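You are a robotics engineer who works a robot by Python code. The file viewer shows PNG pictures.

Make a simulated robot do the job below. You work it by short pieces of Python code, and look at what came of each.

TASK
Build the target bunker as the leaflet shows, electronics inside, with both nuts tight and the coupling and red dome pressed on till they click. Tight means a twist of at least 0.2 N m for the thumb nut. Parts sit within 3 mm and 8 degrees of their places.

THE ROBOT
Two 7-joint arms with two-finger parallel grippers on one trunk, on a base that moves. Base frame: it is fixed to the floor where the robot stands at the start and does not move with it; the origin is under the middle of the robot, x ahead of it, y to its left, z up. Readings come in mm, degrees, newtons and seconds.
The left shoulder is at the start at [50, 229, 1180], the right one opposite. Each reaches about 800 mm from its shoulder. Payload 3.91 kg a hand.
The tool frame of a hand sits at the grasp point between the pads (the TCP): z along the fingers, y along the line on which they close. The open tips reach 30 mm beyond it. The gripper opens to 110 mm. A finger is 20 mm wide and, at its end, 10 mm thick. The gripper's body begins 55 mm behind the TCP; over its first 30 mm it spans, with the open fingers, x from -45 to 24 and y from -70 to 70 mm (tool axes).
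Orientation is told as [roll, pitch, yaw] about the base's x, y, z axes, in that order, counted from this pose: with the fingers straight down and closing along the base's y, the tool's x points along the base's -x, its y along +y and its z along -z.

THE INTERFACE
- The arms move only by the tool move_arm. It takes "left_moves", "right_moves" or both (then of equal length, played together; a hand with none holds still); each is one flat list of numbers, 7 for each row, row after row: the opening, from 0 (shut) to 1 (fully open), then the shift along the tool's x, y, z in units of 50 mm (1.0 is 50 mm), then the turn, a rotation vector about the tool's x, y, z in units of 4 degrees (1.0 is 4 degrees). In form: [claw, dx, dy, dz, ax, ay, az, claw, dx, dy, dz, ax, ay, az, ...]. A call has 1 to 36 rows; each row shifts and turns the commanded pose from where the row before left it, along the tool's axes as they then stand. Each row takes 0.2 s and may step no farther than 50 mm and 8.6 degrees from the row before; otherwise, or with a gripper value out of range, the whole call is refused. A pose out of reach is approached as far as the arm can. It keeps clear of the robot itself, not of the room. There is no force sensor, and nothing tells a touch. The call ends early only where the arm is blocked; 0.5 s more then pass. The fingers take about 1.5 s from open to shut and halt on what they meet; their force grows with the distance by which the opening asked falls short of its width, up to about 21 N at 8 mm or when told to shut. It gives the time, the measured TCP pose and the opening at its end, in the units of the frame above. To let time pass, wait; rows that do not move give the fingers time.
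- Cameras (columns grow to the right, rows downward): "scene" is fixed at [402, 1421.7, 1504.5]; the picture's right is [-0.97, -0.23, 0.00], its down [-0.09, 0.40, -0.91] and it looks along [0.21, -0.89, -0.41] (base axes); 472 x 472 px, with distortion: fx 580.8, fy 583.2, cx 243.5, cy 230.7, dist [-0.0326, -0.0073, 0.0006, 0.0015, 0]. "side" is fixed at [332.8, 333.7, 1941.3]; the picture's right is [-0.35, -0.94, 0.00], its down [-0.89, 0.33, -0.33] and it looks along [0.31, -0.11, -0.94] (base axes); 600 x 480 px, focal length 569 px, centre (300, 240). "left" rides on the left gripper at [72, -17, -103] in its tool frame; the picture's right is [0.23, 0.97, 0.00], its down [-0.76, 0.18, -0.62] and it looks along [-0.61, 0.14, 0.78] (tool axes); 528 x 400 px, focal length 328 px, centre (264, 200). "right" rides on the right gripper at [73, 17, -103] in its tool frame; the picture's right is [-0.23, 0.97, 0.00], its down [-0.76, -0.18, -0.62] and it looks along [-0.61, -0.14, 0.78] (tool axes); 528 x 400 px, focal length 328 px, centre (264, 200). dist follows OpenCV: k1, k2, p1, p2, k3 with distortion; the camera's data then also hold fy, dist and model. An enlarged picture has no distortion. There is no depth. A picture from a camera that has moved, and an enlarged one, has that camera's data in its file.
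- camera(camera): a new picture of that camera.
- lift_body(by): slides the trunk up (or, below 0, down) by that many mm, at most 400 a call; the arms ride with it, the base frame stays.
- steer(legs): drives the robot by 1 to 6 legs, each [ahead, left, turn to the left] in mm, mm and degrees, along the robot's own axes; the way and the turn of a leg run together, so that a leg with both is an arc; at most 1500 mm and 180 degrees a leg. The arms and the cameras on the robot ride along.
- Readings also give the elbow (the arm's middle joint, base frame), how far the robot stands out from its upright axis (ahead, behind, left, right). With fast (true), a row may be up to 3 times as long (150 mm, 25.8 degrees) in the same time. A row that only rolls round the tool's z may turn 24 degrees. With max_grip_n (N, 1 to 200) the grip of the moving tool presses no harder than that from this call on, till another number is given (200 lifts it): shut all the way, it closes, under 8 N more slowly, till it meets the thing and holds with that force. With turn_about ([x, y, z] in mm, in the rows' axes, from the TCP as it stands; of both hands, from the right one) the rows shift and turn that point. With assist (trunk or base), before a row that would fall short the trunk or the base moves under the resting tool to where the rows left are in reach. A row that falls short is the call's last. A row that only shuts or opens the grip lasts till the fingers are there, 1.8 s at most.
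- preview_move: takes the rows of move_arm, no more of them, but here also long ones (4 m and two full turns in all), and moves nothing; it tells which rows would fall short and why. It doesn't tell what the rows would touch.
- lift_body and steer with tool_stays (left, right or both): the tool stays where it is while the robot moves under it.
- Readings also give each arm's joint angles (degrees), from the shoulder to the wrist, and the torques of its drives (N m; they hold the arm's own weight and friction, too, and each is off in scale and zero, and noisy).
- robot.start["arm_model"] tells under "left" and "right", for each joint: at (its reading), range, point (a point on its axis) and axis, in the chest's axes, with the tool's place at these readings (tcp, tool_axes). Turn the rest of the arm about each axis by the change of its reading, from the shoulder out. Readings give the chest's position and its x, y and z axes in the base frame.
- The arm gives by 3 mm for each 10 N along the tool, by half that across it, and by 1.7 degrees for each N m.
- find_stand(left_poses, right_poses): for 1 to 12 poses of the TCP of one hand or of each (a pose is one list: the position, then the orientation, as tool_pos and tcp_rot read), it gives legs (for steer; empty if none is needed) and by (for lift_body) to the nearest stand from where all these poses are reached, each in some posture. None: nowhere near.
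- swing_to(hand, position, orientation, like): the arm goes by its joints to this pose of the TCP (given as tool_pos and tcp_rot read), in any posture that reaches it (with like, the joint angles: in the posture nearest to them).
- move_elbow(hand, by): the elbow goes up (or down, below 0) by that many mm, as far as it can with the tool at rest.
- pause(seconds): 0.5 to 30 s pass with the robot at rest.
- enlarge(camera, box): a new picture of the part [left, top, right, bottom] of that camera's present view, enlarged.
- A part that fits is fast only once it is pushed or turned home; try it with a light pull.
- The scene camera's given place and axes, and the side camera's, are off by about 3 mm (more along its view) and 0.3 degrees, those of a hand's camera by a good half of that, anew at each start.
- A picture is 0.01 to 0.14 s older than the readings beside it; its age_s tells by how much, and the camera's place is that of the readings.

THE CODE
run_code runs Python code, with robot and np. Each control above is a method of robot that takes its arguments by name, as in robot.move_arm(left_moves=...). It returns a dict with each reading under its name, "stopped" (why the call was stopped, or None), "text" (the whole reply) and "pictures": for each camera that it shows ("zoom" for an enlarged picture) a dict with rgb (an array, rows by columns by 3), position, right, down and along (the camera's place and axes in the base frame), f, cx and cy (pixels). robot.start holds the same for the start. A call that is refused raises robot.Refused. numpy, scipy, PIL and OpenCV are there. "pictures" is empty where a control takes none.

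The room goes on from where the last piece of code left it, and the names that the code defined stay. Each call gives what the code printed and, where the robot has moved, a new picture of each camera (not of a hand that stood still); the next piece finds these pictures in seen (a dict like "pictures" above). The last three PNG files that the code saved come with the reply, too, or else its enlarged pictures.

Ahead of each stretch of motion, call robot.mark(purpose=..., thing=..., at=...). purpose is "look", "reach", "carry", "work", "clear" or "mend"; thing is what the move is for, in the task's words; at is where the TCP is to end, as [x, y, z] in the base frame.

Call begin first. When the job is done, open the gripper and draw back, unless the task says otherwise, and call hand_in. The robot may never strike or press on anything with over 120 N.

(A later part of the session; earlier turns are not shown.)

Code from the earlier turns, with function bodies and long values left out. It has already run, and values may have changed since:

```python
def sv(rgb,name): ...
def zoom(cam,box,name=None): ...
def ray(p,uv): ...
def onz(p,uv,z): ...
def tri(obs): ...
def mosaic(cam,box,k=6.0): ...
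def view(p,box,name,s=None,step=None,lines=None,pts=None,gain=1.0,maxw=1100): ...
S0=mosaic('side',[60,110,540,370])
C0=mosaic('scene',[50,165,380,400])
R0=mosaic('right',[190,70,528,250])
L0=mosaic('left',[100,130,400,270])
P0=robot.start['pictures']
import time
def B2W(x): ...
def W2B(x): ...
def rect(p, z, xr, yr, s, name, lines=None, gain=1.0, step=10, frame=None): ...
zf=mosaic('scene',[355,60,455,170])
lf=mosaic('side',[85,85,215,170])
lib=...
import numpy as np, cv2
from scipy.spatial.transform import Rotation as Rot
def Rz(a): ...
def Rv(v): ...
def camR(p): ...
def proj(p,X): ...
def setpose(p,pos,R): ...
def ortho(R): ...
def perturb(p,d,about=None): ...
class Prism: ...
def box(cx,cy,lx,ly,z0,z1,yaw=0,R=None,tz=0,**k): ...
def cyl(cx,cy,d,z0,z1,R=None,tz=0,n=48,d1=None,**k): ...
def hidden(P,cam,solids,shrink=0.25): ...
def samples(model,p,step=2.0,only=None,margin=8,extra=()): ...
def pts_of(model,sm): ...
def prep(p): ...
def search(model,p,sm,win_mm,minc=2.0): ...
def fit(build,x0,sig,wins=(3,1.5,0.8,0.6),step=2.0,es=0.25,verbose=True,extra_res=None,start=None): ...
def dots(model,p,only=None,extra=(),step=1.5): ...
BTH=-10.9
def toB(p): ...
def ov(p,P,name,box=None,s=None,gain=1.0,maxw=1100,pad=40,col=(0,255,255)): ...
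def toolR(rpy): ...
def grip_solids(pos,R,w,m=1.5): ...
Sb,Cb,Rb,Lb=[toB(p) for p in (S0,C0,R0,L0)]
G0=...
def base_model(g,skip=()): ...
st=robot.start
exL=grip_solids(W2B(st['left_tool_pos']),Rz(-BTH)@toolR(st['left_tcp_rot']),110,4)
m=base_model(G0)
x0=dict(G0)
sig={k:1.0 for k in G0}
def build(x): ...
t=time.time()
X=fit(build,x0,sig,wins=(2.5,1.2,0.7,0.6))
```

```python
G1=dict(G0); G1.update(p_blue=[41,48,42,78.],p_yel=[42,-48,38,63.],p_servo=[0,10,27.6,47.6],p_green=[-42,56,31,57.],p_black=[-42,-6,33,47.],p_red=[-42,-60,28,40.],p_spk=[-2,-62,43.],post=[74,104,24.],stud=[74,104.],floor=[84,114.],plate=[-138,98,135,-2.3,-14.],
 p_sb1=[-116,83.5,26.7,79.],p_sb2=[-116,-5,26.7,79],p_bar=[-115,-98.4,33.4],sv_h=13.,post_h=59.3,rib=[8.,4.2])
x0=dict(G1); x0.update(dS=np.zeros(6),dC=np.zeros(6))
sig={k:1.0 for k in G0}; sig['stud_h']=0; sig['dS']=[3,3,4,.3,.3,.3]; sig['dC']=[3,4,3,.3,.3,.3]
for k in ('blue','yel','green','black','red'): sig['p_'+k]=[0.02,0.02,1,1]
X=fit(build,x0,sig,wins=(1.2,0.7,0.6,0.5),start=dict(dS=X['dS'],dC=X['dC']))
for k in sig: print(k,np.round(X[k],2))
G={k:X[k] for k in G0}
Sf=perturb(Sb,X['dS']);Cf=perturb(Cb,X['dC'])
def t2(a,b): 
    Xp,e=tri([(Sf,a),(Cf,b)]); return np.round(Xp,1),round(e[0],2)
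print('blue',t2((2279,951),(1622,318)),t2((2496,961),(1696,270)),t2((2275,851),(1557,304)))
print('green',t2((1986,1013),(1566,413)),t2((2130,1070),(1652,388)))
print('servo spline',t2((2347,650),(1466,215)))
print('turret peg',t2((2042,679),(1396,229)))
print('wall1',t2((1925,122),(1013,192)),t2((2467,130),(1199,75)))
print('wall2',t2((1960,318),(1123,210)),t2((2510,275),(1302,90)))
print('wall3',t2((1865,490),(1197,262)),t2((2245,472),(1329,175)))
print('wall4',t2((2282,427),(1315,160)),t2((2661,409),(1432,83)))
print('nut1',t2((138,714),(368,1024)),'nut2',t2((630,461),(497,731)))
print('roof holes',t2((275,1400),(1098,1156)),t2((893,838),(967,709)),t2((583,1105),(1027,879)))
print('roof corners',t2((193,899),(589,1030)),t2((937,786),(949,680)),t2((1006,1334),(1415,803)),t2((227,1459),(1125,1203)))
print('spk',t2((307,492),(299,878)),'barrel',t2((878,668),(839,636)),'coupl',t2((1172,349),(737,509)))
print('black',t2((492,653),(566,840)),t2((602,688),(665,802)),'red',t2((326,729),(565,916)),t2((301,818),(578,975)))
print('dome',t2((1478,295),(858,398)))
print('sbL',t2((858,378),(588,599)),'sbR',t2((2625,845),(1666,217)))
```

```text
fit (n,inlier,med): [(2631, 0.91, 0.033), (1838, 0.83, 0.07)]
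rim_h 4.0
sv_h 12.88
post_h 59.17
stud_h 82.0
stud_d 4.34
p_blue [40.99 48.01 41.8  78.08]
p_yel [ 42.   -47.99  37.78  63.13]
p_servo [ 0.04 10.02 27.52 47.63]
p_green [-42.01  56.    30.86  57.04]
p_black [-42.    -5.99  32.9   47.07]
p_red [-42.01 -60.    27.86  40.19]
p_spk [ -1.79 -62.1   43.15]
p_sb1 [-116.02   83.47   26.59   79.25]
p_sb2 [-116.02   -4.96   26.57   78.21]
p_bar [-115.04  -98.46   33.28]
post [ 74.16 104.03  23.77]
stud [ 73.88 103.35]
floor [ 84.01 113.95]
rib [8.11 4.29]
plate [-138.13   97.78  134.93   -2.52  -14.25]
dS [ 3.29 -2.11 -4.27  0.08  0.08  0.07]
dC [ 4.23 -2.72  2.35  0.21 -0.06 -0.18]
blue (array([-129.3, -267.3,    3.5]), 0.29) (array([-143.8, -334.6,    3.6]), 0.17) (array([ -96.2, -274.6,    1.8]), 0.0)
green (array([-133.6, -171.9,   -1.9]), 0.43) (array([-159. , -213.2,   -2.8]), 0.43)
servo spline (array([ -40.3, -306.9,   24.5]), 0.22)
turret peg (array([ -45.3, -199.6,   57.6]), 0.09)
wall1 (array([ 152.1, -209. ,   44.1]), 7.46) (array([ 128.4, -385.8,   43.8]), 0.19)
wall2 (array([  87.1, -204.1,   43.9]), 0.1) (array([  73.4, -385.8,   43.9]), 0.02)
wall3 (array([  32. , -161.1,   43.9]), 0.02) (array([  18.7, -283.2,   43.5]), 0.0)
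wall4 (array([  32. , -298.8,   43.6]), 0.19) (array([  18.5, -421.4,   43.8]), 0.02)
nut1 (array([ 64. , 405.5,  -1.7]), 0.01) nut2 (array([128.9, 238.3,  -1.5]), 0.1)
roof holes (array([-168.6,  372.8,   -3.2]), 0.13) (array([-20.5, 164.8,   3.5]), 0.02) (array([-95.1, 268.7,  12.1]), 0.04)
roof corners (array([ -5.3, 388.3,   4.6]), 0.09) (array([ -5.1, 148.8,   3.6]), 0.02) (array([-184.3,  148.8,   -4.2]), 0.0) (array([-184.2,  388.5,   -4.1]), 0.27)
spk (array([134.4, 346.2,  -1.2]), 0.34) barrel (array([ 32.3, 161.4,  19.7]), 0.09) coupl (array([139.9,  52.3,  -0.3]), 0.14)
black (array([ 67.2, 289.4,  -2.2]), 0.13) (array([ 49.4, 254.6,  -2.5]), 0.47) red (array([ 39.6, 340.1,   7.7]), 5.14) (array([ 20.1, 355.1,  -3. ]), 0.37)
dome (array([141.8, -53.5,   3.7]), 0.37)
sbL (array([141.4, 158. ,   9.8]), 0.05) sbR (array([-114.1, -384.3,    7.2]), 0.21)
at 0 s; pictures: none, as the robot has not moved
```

```python
ZB=-14.2
def cornfit(uvs,z):
    P=np.array([onz(Sf,u,z) for u in uvs])[:,:2]; c=P.mean(0)
    e1=(P[1]-P[0]+P[2]-P[3])/2; e2=(P[3]-P[0]+P[2]-P[1])/2
    if np.linalg.norm(e1)<np.linalg.norm(e2): e1,e2=e2,e1
    yaw=(np.degrees(np.arctan2(e1[1],e1[0]))-90+90)%180-90
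    return [c[0],c[1],yaw,np.linalg.norm(e2),np.linalg.norm(e1),z-ZB]
PT={}
PT['blue']=cornfit([(2275,851),(2491,862),(2496,961),(2279,951)],3.0)
PT['yel']=cornfit([(2392,625),(2500,518),(2568,577),(2461,682)],0)
PT['green']=cornfit([(2009,954),(2152,1010),(2130,1070),(1986,1013)],-2.3)
PT['servo']=cornfit([(2267,600),(2316,570),(2385,670),(2336,700)],19)
PT['black']=cornfit([(492,653),(602,688),(575,754),(465,718)],-2.3)
PT['red']=cornfit([(326,729),(385,738),(361,828),(301,818)],-3)
PT['wRear']=cornfit([(1925,172),(2458,94),(2467,130),(1934,208)],43.8)
PT['wFront']=cornfit([(1960,318),(2501,239),(2510,275),(1969,355)],43.8)
PT['wS1']=cornfit([(1865,490),(2236,435),(2245,472),(1873,529)],43.8)
PT['wS2']=cornfit([(2282,427),(2650,372),(2661,409),(2293,465)],43.8)
PT['sbL']=cornfit([(753,362),(964,343),(969,396),(757,415)],8)
PT['sbR']=cornfit([(2621,740),(2678,760),(2625,965),(2566,942)],7)
CY=dict(spk=[134.4,346.2,36,14.5],bar=[32.3,161.4,26,34],coupl=[139.9,52.3,22,14],dome=[141.8,-53.5,24,10],nut1=[64,405.5,28,12.5],nut2=[128.9,238.3,28,12.5],holder=[-45.3,-199.6,30,40],turret=[-45.3,-199.6,44,26.,40.])
RF=dict(roof=[-94.8,268.6,0,0,2.65,0.],roofd=[180,240,10,52,12.,8.])
for k,v in PT.items(): print(k,np.round(v,1))
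def roof_model(pose,d,name='roof'):
    R=Rv([0,0,pose[5]])@Rv([pose[3],-pose[4],0]); t=np.array(pose[:3]); m={}
    m[name]=box(t[0],t[1],d[0],d[1],-d[2],0,R=R,tz=t[2])
    m[name+'boss']=cyl(t[0],t[1],d[3],0,d[4],R=R,tz=t[2],use='top,VS',n=72)
    for s in (1,-1):
        c=t+R@np.array([74*s,-104*s,0]); m[name+'hole%d'%s]=cyl(c[0],c[1],d[5],-0.01,0.01,R=R,tz=c[2],use='top',occ=False,n=24,wt=2)
    return m
def part_model(x):
    m={}
    for k in PT:
        cx,cy,yaw,lx,ly,h=x[k]; m[k]=box(cx,cy,lx,ly,x['zb'],x['zb']+h,yaw,use='sil' if k in('blue','yel','servo','sbL','sbR') else 'all',wt=0.3 if k[:2]=='sb' else 1)
    for k in CY:
        v=x[k]
        if k=='turret': m[k]=cyl(v[0],v[1],v[2],v[3],v[4],use='BS,VS')
        elif k[:3]=='nut': m[k]=cyl(v[0],v[1],v[2],x['zb']+2.5,x['zb']+v[3],use='sil')
        elif k in('dome','holder'): m[k]=cyl(v[0],v[1],v[2],x['zb'],x['zb']+v[3],use='BS,VS')
        else: m[k]=cyl(v[0],v[1],v[2],x['zb'],x['zb']+v[3])
    m.update(roof_model(x['roof'],x['roofd']))
    return m
BM=base_model(G); exB=[v for k,v in BM.items() if v.occ and k!='plate']
y0={**PT,**CY,**RF,'zb':ZB}; sg={k:1.5 for k in y0}; sg['zb']=0.3
def build2(x):
    m=part_model(x); return [(m,Sf,None,exB),(m,Cf,None,exB)]
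Y=fit(build2,y0,sg,wins=(2,1.2,0.7,0.6))
for k in sg: print(k,np.round(Y[k],2))
m=part_model(Y)
ov(Sf,dots(m,Sf,extra=exB),'a.png',box=[1800,50,2800,1100]); ov(Sf,dots(m,Sf,extra=exB),'b.png',box=[50,250,1550,1000],maxw=1500); ov(Cf,dots(m,Cf,extra=exB),'c.png',box=[200,50,1800,1250],maxw=1600)
```

```text
blue [-120.3 -304.6  -12.2   33.4   69.1   17.2]
yel [ -21.6 -363.3   34.6   29.3   54.7   14.2]
green [-136.9 -198.2  -31.9   21.3   48.3   11.9]
servo [ -31.9 -303.4  -70.2   19.8   39.9   33.2]
black [ 47.1 277.1 -27.8  24.   39.3  11.9]
red [ 31.3 340.6  72.   20.1  31.3  11.2]
wRear [ 135.2 -295.1   -0.    13.7  182.1   58. ]
wFront [  80.3 -295.2   -0.1   13.5  182.    58. ]
wS1 [  25.2 -222.1   -0.    13.5  122.2   58. ]
wS2 [  25.3 -360.1   -0.    13.5  122.7   58. ]
sbL [141.8 157.2  -3.6  19.9  71.2  22.2]
sbR [-115.6 -383.2   60.6   19.2   73.1   21.2]
fit (n,inlier,med): [(3261, 0.85, 0.053), (2907, 0.84, 0.065)]
blue [-120.05 -304.9   -12.5    33.59   69.82   18.19]
yel [ -21.71 -364.07   35.11   28.39   54.22   13.96]
green [-137.46 -198.12  -31.85   22.72   48.8    12.86]
servo [ -31.14 -303.45  -69.9    19.66   39.77   35.04]
black [ 47.64 277.28 -26.43  24.75  38.28  13.29]
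red [ 31.74 341.33  71.12  19.44  31.78  12.04]
wRear [ 135.15 -295.02    0.     13.95  182.3    59.54]
wFront [  80.15 -295.01   -0.01   13.95  182.29   59.54]
wS1 [  25.07 -221.99   -0.03   13.99  122.22   59.56]
wS2 [  25.24 -360.19   -0.02   13.92  122.34   59.23]
sbL [142.96 157.32  -3.65  18.36  69.88  23.59]
sbR [-114.78 -383.72   61.38   17.29   70.18   24.3 ]
spk [134.26 346.39  33.93  14.53]
bar [ 32.79 161.44  24.72  34.71]
coupl [139.87  52.33  21.97  15.58]
dome [142.12 -54.03  23.66  10.  ]
nut1 [ 64.23 405.34  25.53  13.45]
nut2 [129.2  238.24  25.36  13.6 ]
holder [ -45.06 -199.88   31.65   40.  ]
turret [ -44.9  -200.1    43.87   26.7    40.  ]
roof [-94.74 268.64  -0.28  -0.03   2.66   0.03]
roofd [179.77 239.62  11.56  51.83  12.23   7.72]
zb -15.7
at 0 s; pictures: a.png, b.png, c.png
```

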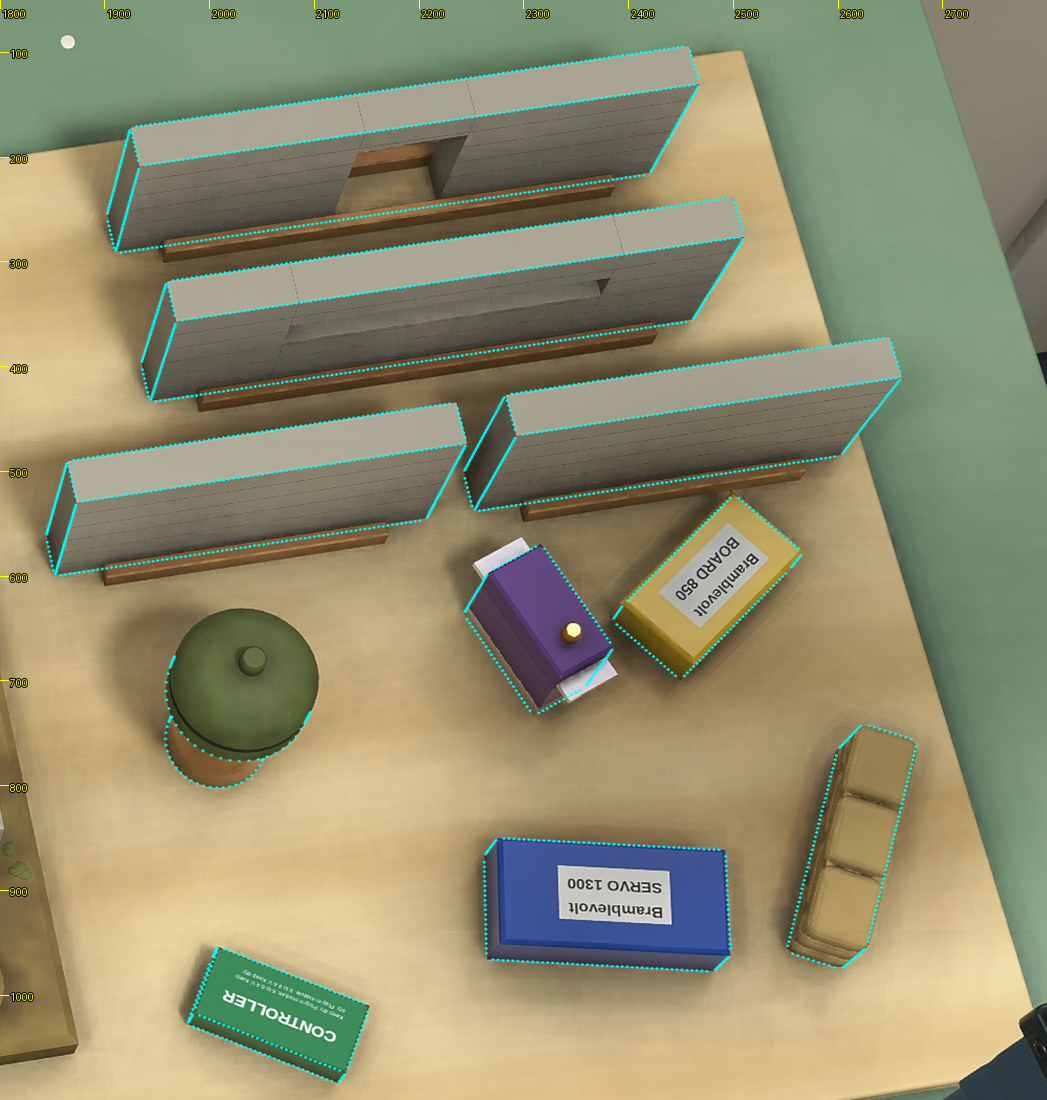

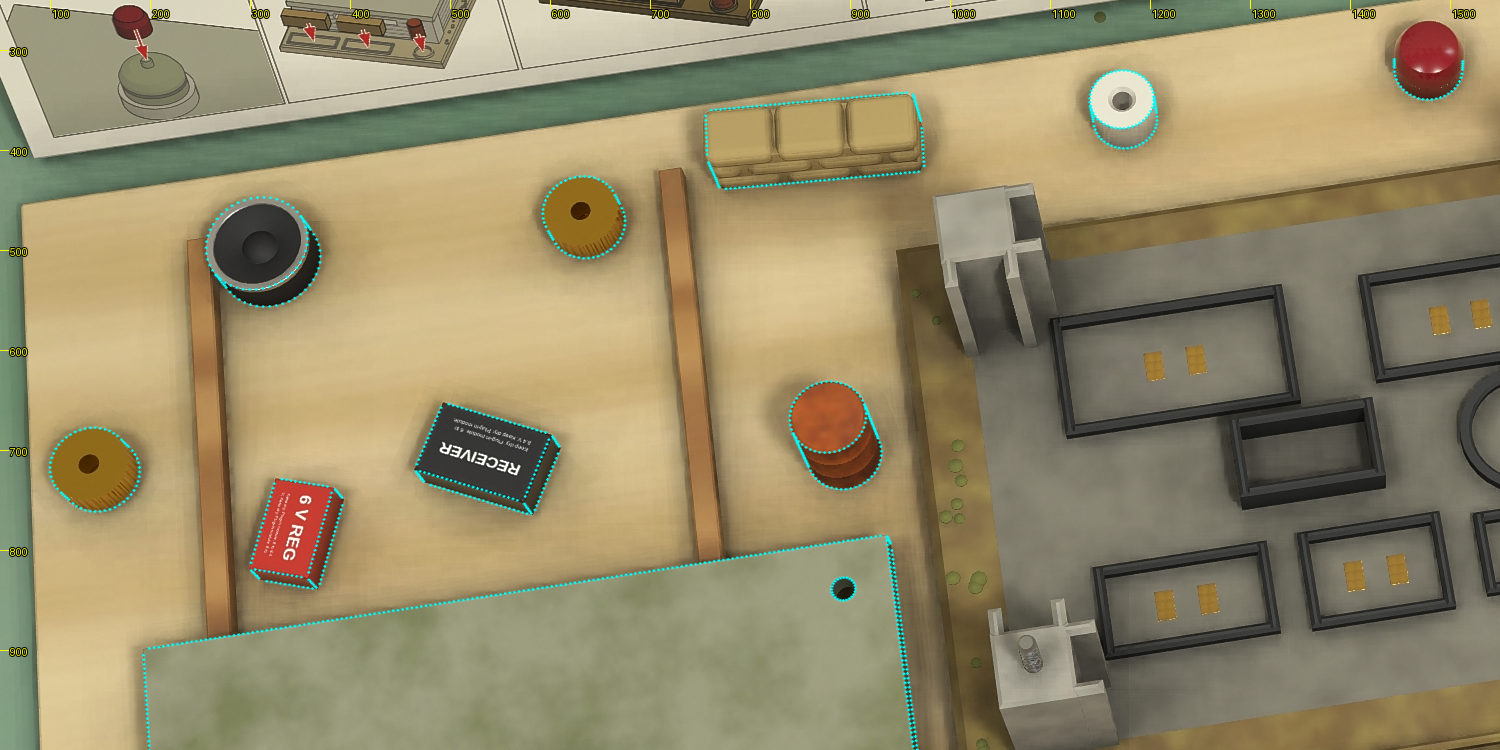

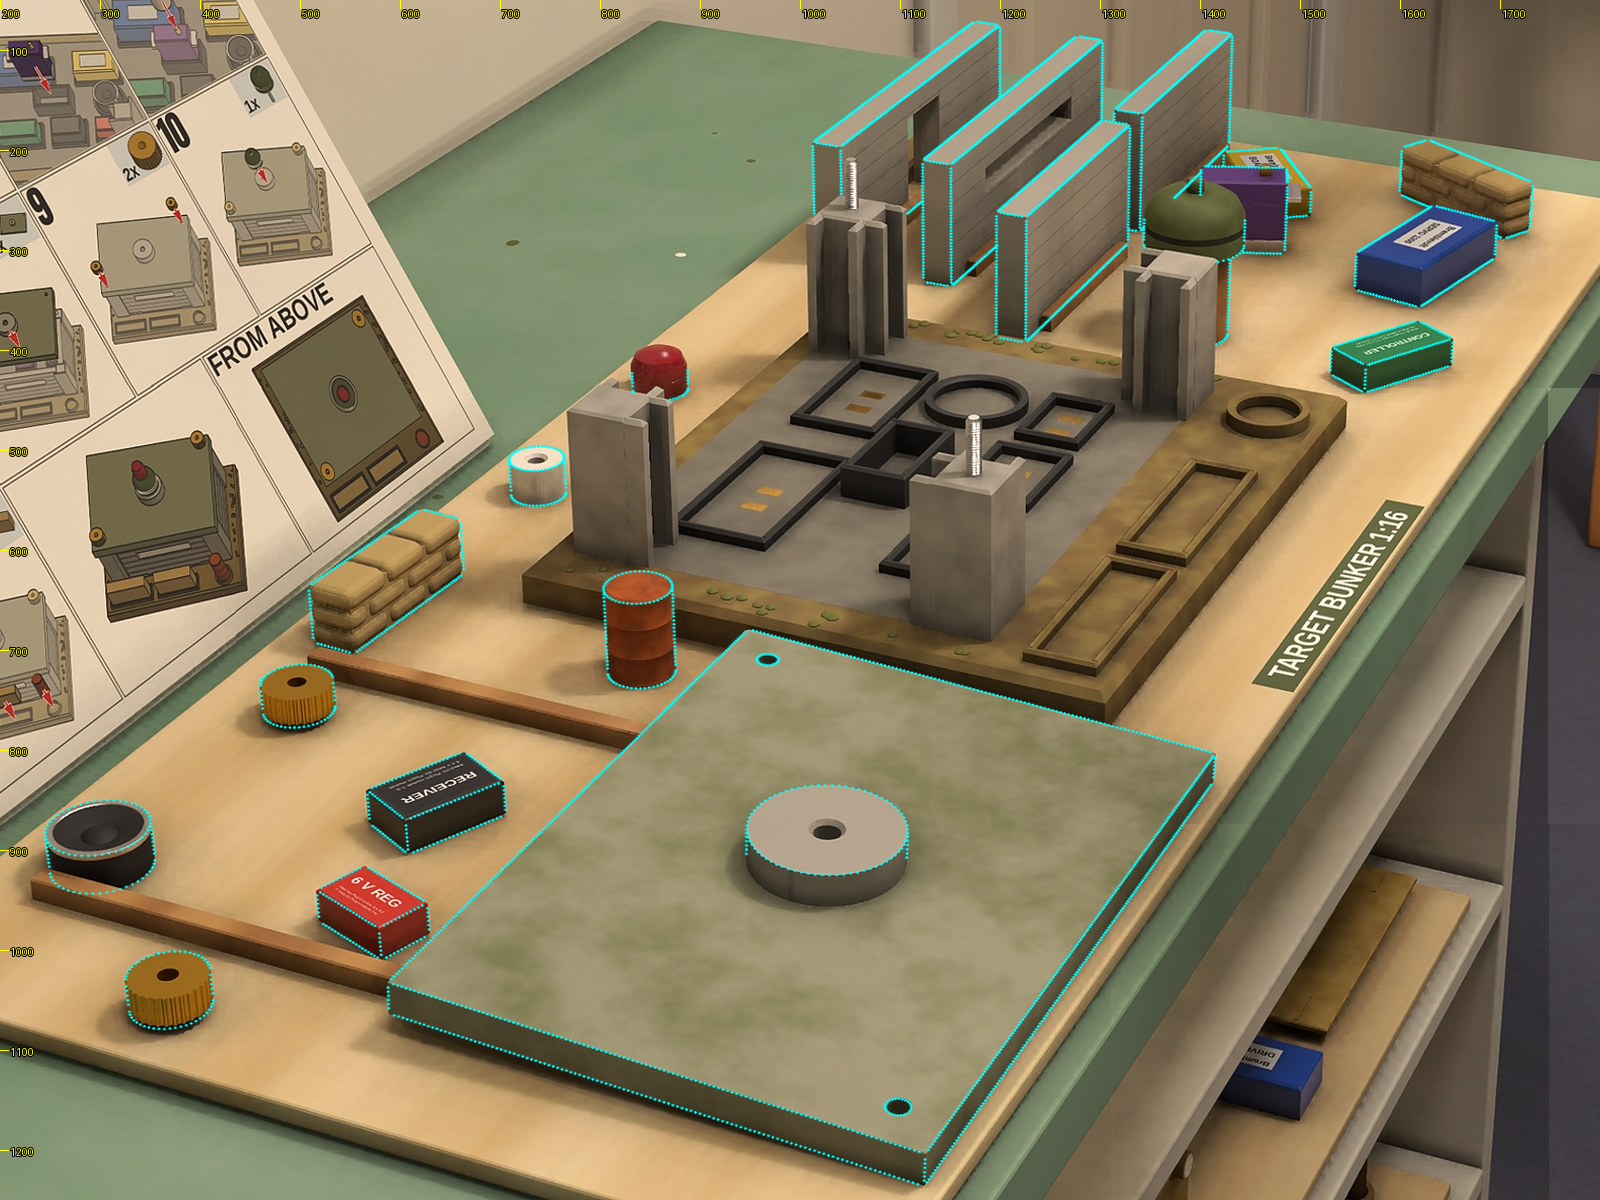

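```python
DIM=dict(blue=(34,70,18),yel=(30,55,14),green=(23,49,13),black=(25,39,13),red=(20,32,12),servo=(20,40,35),wRear=(14,182.4,59.6),wFront=(14,182.4,59.6),wS1=(14,122.4,59.6),wS2=(14,122.4,59.6),sbL=(18,70,24),sbR=(18,70,24))
for k in DIM: y0[k]=list(Y[k][:3])+list(DIM[k]); sg[k]=[1.5,1.5,1.5,.15,.15,.15]
for k in list(CY)+list(RF): y0[k]=Y[k]
y0['zb']=-15.8; y0['yel'][0]-=0.5
exR=grip_solids(W2B(st['right_tool_pos']),Rz(-BTH)@toolR(st['right_tcp_rot']),110,1)
exL=grip_solids(W2B(st['left_tool_pos']),Rz(-BTH)@toolR(st['left_tcp_rot']),110,1)
y0.update(dR=np.zeros(6),dL=np.zeros(6)); 
def bh(x):
    m={**part_model(x),**BM}; return [(m,perturb(Rb,x['dR']),lambda k:k!='plate',exR),(m,perturb(Lb,x['dL']),lambda k:k!='plate',exL)]
H0=fit(bh,y0,dict(dR=[4,4,4,.4,.4,.4],dL=[4,4,4,.4,.4,.4]),wins=(7,6,5,4,3,2,1.2,0.7,0.6))
print(H0['dR'],H0['_sd']['dR'],H0['dL'],H0['_sd']['dL'])
(m,pr,_,_),(m,pl,_,_)=bh(H0)
ov(pr,dots(m,pr,extra=exR),'a.png',maxw=1300); ov(pl,dots(m,pl,extra=exL),'b.png',maxw=1300)
```

```text
fit (n,inlier,med): [(538, 0.7, 0.127), (475, 0.75, 0.111)]
[ 2.36 -4.    3.4   0.    0.18  0.14] [0.27 0.36 0.31 0.05 0.05 0.02] [ 3.48 -0.38  4.67 -0.27  0.1   0.07] [0.96 1.04 0.72 0.09 0.12 0.06]
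at 0 s; pictures: a.png, b.png
```

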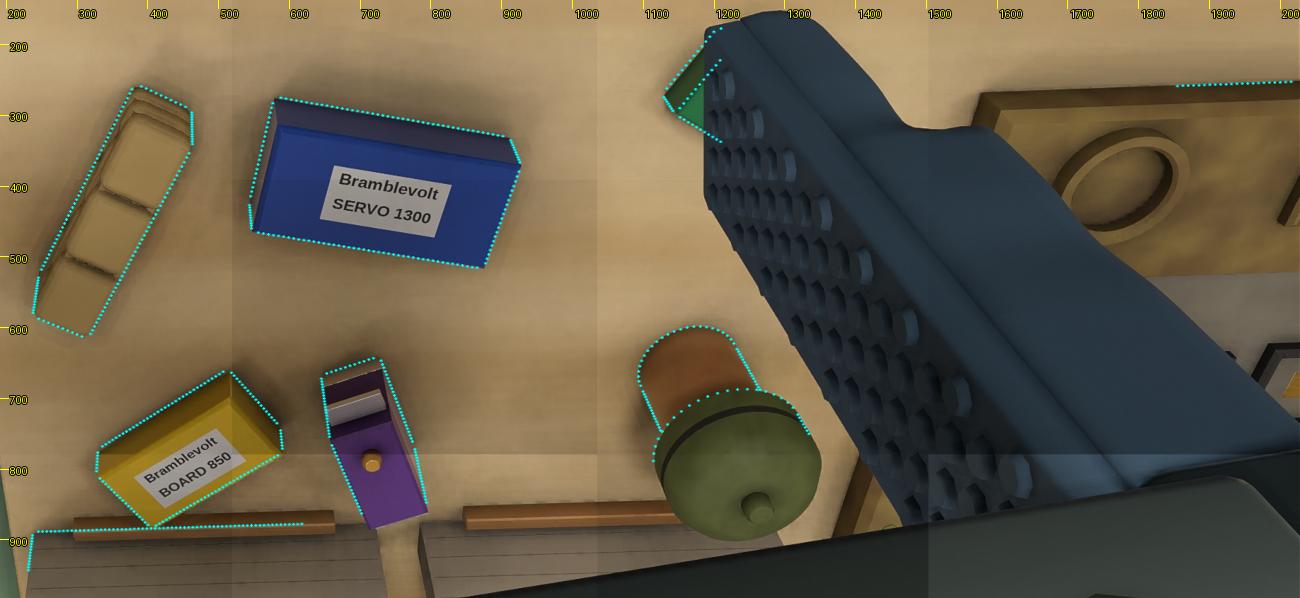

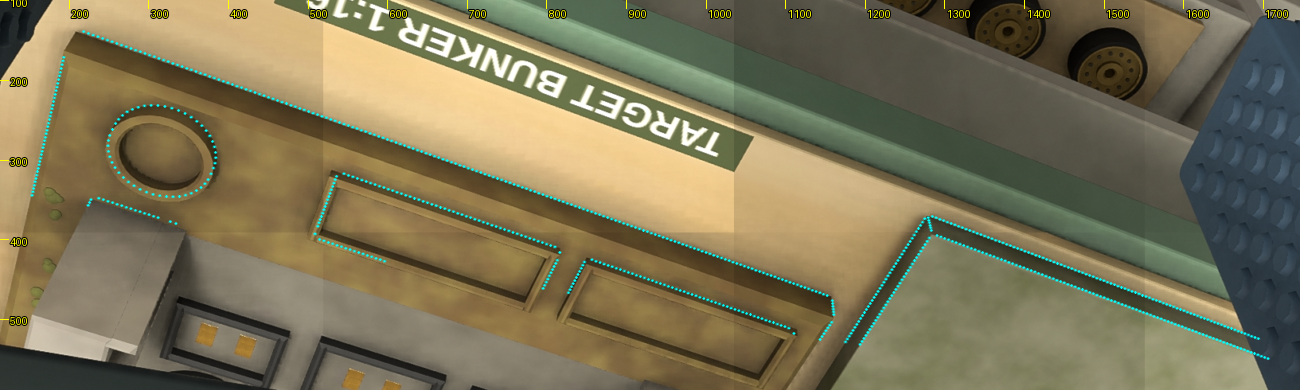

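```python
RF0=mosaic('right',[0,60,528,330]); LF0=mosaic('left',[0,60,528,330])
def cam_in_tool(p,pos,rpy):
    R=toolR(rpy); return (p['position']-np.array(pos))@R, ortho(camR(p))@R
for h,p in (('right',RF0),('left',LF0)):
    c,Rc=cam_in_tool(p,st[h+'_tool_pos'],st[h+'_tcp_rot']); print(h,c,np.round(Rc,4).tolist())
def nomcam(h):
    s=1 if h=='right' else -1
    pos=np.array([72.5,17*s,-103.]); al=np.array([-0.6071,-0.1423*s,0.7818]); al/=np.linalg.norm(al)
    r=np.array([al[1],-al[0],0]); r/=np.linalg.norm(r); d=np.cross(al,r)
    return pos,np.array([r,d,al])
print(nomcam('right'),nomcam('left'))
def fing(w,hw=10,tip=30,hw2=10):
    L=[]
    for s in (1,-1):
        L.append([[hw2,s*w/2,-50],[hw,s*w/2,tip],[-hw,s*w/2,tip],[-hw2,s*w/2,-50]])
        L.append([[hw,s*w/2,tip],[hw,s*(w/2+10),tip],[hw,s*(w/2+10),10]])
    L.append([[24,-70,-55],[24,70,-55]])
    return L
for h,p,n in (('right',RF0,'a.png'),('left',LF0,'b.png')):
    q=setpose(p,*nomcam(h)); view(q,None,n,lines=fing(110),gain=1.6,maxw=1600)
```

```text
right [  74.01   17.07 -104.17] [[-0.2279, 0.9737, -0.0012], [-0.7593, -0.1785, -0.6257], [-0.6095, -0.1417, 0.78]]
left [  71.7  -16.9 -101.3] [[0.2274, 0.9738, -0.0001], [-0.762, 0.1779, -0.6227], [-0.6063, 0.1417, 0.7825]]
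(array([  72.5,   17. , -103. ]), array([[-0.23,  0.97,  0.  ],
       [-0.76, -0.18, -0.62],
       [-0.61, -0.14,  0.78]])) (array([  72.5,  -17. , -103. ]), array([[ 0.23,  0.97,  0.  ],
       [-0.76,  0.18, -0.62],
       [-0.61,  0.14,  0.78]]))
at 0 s; pictures: a.png, b.png
```

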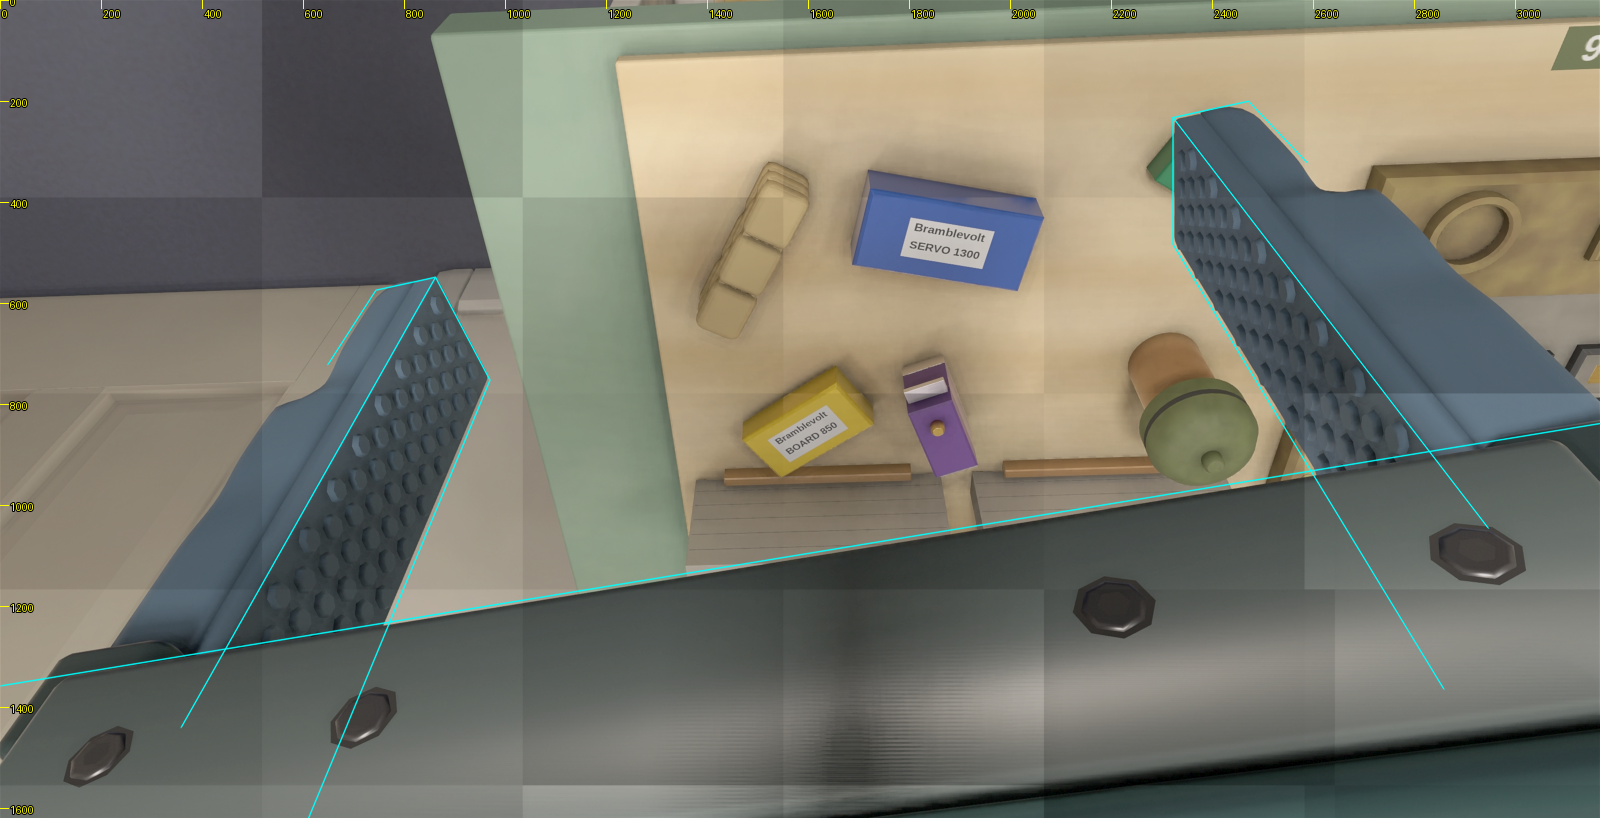

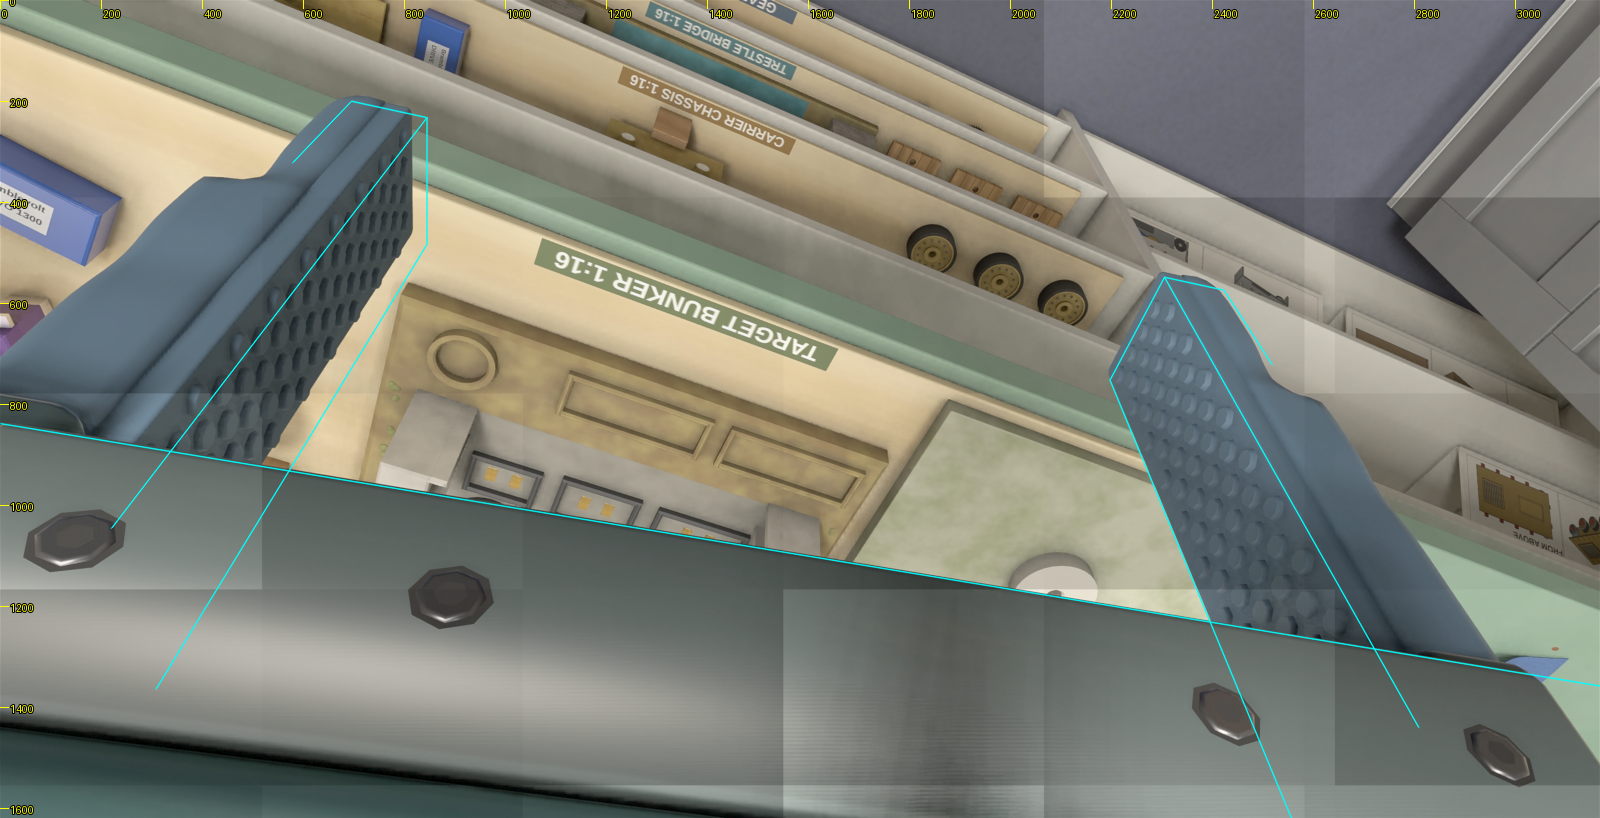

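```python
def fing_model(w,g):
    m={}
    for s in (1,-1):
        a,b=sorted((s*w/2,s*(w/2+4)))
        h1,h2=g['hw']
        m['f%d.in'%s]=Prism([(-h2,a),(h2,a),(h2,b),(-h2,b)],-55,30,top=[(-h1,a),(h1,a),(h1,b),(-h1,b)],use='sil')
        a,b=sorted((s*(w/2+4),s*(w/2+20)))
        m['f%d.out'%s]=Prism([(-h2,a),(h2,a),(h2,b),(-h2,b)],-55,30,top=[(-h1,a),(h1,a),(h1,b),(-h1,b)],use='none')
    m['body']=Prism([(-24,-50),(g['body'][0],-50),(g['body'][0],50),(-24,50)],-85,-55,use='TS',wt=0.2)
    return m
scr={'right':[(195,1498),(720,1420),(2206,1202),(2925,1095)],'left':[(148,1070),(893,1182),(2428,1413),(2968,1492)]}
NOM={h:setpose(p,*nomcam(h)) for h,p in (('right',RF0),('left',LF0))}
for p in NOM.values(): prep(p)
def bf(x): return [(fing_model(110,x),perturb(NOM[h],x['d'+h]),None,()) for h in ('right','left')]
def er(x):
    r=[]
    for h in ('right','left'):
        p=perturb(NOM[h],x['d'+h]); y1,y2,z,xs=x['scr']
        r+=list(((proj(p,[[xs,-y2,z],[xs,-y1,z],[xs,y1,z],[xs,y2,z]])-np.array(scr[h]))/3).ravel())
    return r
for h in ('right','left'):
    for uv in scr[h]:
        d=ray(NOM[h],uv); print(h,NOM[h]['position']+d*(24.5-72.5)/d[0])
HE=fit(bf,dict(dright=np.zeros(6),dleft=np.zeros(6),hw=[10,10.5],body=[24.],scr=[27,50,-61,24.5]),dict(dright=[1.7]*3+[.2]*3,dleft=[1.7]*3+[.2]*3,hw=[0.1,1],body=[0.5],scr=[5,5,3,0.5]),wins=(2.5,2,1.5,1,0.6,0.4,0.3),step=1,es=0.3,extra_res=er)
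for k in ('dright','dleft','hw','body','scr'): print(k,HE[k],HE['_sd'][k])
print(np.round(er(HE),1))
(m,pr,_,_),(m,pl,_,_)=bf(HE)
a=ov(pr,dots(m,pr,step=1),None,maxw=1400,gain=1.5);b=ov(pl,dots(m,pl,step=1),None,maxw=1400,gain=1.5); sv(a,'a.png'); sv(b,'b.png')
```

```text
right [ 24.5  -43.95 -63.73]
right [ 24.5  -23.87 -63.76]
right [ 24.5   24.78 -63.92]
right [ 24.5   44.77 -63.94]
left [ 24.5  -47.47 -63.56]
left [ 24.5  -26.88 -63.57]
left [ 24.5   23.2  -63.59]
left [ 24.5   43.89 -63.5 ]
fit (n,inlier,med): [(235, 0.99, 0.008), (235, 0.99, 0.017)]
dright [-0.13 -0.37  0.36  0.01 -0.2  -0.17] [0.27 0.22 0.18 0.06 0.12 0.07]
dleft [-1.56  2.28  1.19  0.14 -0.19  0.12] [0.27 0.2  0.17 0.05 0.12 0.07]
hw [9.94 9.44] [0.1  0.25]
body [23.51] [0.24]
scr [ 24.69  45.05 -63.    23.4 ] [0.16 0.28 0.27 0.32]
[-0.3 -0.1  0.   0.1  0.  -0.3 -0.2  0.   0.4 -0.3 -0.  -0.2 -0.1 -0.1  0.5  0.8]
at 0 s; pictures: a.png, b.png
```

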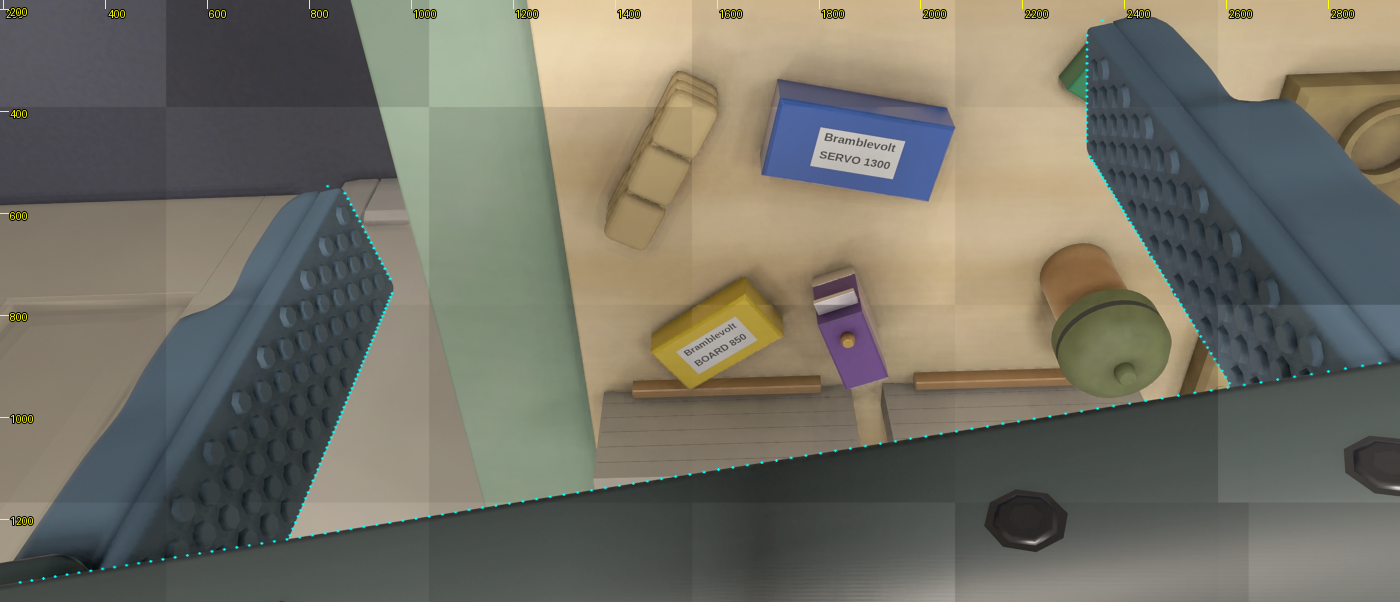

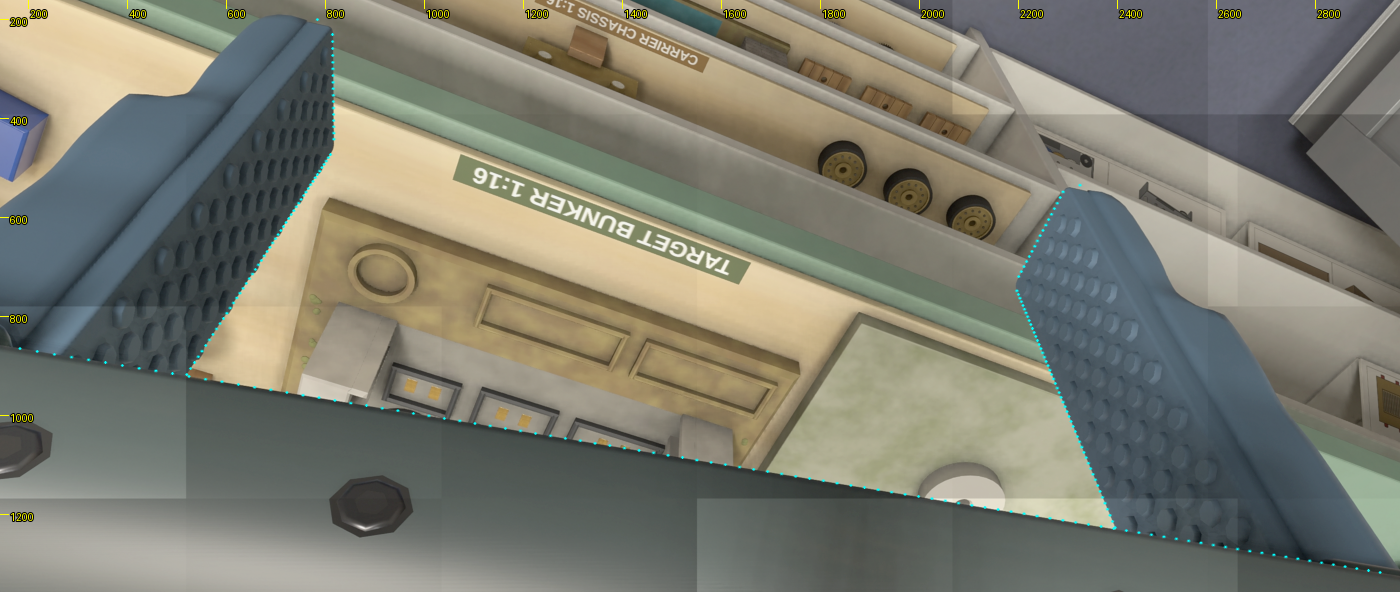

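```python
HE=fit(bf,dict(dright=np.zeros(6),dleft=np.zeros(6),hw=[10,10.],body=[24.],scr=[25,45,-63,24.]),dict(dright=[1.7]*3+[.2]*3,dleft=[1.7]*3+[.2]*3,hw=[0.1,0.2],body=[0.5],scr=[.2,.2,1,0.5]),wins=(0.6,0.4,0.3),step=1,es=0.3,extra_res=er,start=HE)
for k in ('dright','dleft','hw','body','scr'): print(k,HE[k],HE['_sd'][k])
CAL={}
for h in ('right','left'):
    p=perturb(NOM[h],HE['d'+h]); CAL[h]=(p['position'].copy(),camR(p))
p=perturb(NOM['right'],HE['dright'])
for uv in [(2475,218),(2560,310),(2610,372),(2730,378),(2900,565),(3160,790)]:
    d=ray(p,uv); print(p['position']+d*(10-p['position'][0])/d[0]-[0,55,0])
for xx in (150,180,200,230,260,300):
    r=robot.find_stand(left_poses=[list(B2W([xx,229,30]))+[0,0,-11]]); L=r['legs']
    print(xx,L,r['by'],None if not L else W2B([L[0][0],L[0][1],0])[:2])
# torso in the scene picture
zt=zoom('scene',[372,100,472,330]); 
for uv in [(0,381),(100,365),(250,340),(400,316),(505,299)]: print(onz(toB(P0['side']),uv,-22))
```

```text
fit (n,inlier,med): [(235, 0.99, 0.015), (235, 0.99, 0.023)]
dright [-0.44 -0.31  0.26  0.03 -0.11 -0.15] [0.23 0.14 0.16 0.04 0.11 0.05]
dleft [-1.87  2.22  1.1   0.13 -0.1   0.11] [0.22 0.13 0.16 0.04 0.11 0.05]
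hw [9.98 9.8 ] [0.1  0.16]
body [23.26] [0.2]
scr [ 24.76  45.13 -62.96  23.07] [0.09 0.15 0.17 0.21]
[10.    8.63 26.25]
[10.    8.58 11.4 ]
[10.    8.21  2.95]
[10.   13.39 -0.29]
[ 10.    12.53 -20.32]
[ 10.    13.58 -38.58]
150 [[225.0, 225.0, 0.0], [0.0, 0.0, -60.0]] 0.0 [-477.85  -80.21]
180 [[225.0, 300.0, 0.0], [0.0, 0.0, -60.0]] 0.0 [-492.04   -6.56]
200 [[225.0, 300.0, 0.0], [0.0, 0.0, -60.0]] 0.0 [-492.04   -6.56]
230 [[300.0, 525.0, 0.0], [0.0, 0.0, -60.0]] 0.0 [-460.94  228.56]
260 [[300.0, 525.0, 0.0], [0.0, 0.0, -90.0]] 0.0 [-460.94  228.56]
300 [[300.0, 525.0, 0.0], [0.0, 0.0, -90.0]] 0.0 [-460.94  228.56]
[-203.01  576.3   -22.  ]
[-203.72  392.98  -22.  ]
[-202.94  111.39  -22.  ]
[-204.03 -178.05  -22.  ]
[-204.43 -385.67  -22.  ]
at 0 s; pictures: scene, side, 186_zoom.png
```

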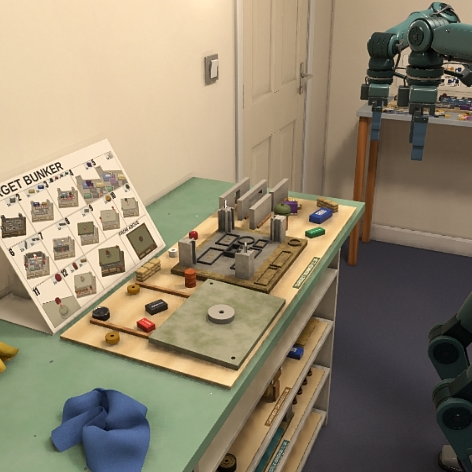

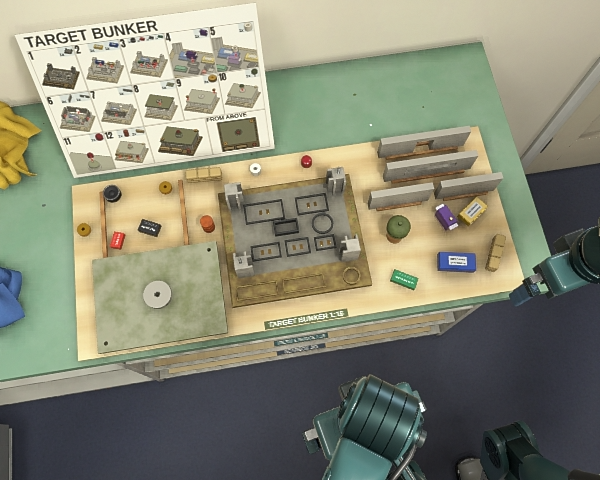

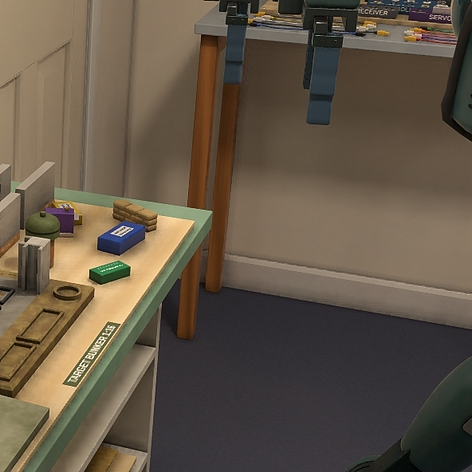

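```python
print('leaflet', onz(Sf,(85,407),-22), onz(Sf,(1000,283),-22))
print('rail1',[np.round(onz(Sf,u,-8),1) for u in [(237,490),(258,487),(258,587),(279,584)]],'rail2',[np.round(onz(Sf,u,-8),1) for u in [(709,421),(731,418),(750,812),(771,809)]])
tgt=B2W([-434,0,0])[:2]; a=np.radians(BTH)
leg=(Rz(-BTH/2)[:2,:2]@tgt)/(2*np.sin(a/2)/a); print(tgt,leg)
robot.mark(purpose='reach',thing='yellow battery',at=[float(v) for v in B2W([-22,-364,20])])
r=robot.steer(legs=[[float(leg[0]),float(leg[1]),BTH]]); print(r['text'])
```

```text
leaflet [189.71 426.36 -22.  ] [186.1  108.43 -22.  ]
rail1 [array([142.7, 371.6,  -8. ]), array([142.7, 364.6,  -8. ]), array([105.9, 366.3,  -8. ]), array([105.9, 359.3,  -8. ])] rail2 [array([142.5, 211.7,  -8. ]), array([142.4, 204.2,  -8. ]), array([  0. , 211.3,  -8. ]), array([ -0.1, 204.4,  -8. ])]
[283.23 295.47] [254.27 321.52]
time: 7.7
left_tool_pos: [640.8, 483.0, 1201.2]
left_tcp_rot: [0.0, 0.0, -10.6]
left_grip_width: 110.0
left_joint angles: [-13.1, 127.2, 41.3, 118.1, -47.1, 91.3, -133.3]
left_joint torques: [5.01, 8.03, 4.89, -5.27, 0.0, 0.03, -0.02]
left_elbow: [467.7, 728.1, 1371.9]
right_tool_pos: [657.0, 122.6, 1137.4]
right_tcp_rot: [0.0, -0.1, -10.7]
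right_grip_width: 109.9
right_joint angles: [132.5, 26.9, -114.7, 103.2, -54.0, 80.3, -115.1]
right_joint torques: [11.41, 0.3, 5.88, -3.22, 0.27, -0.03, 0.06]
right_elbow: [468.6, -109.5, 1365.0]
trunk travel left (down, up): [-400.0, 103.0]
robot x, y, heading: [273.8, 289.9, -10.6]
stands out: [452.0, 295.0, 541.0, 419.0]
chest position: [273.6, 287.0, 1179.7]
chest axes: [[0.983, -0.1837, 0.0], [0.1837, 0.983, 0.0], [0.0, 0.0, 1.0]]
stopped in leg 1: the robot was blocked (the scanner: something stands in the base's way); the commanded pose is now the measured one
at 8 s; pictures: scene, right, left, side
```

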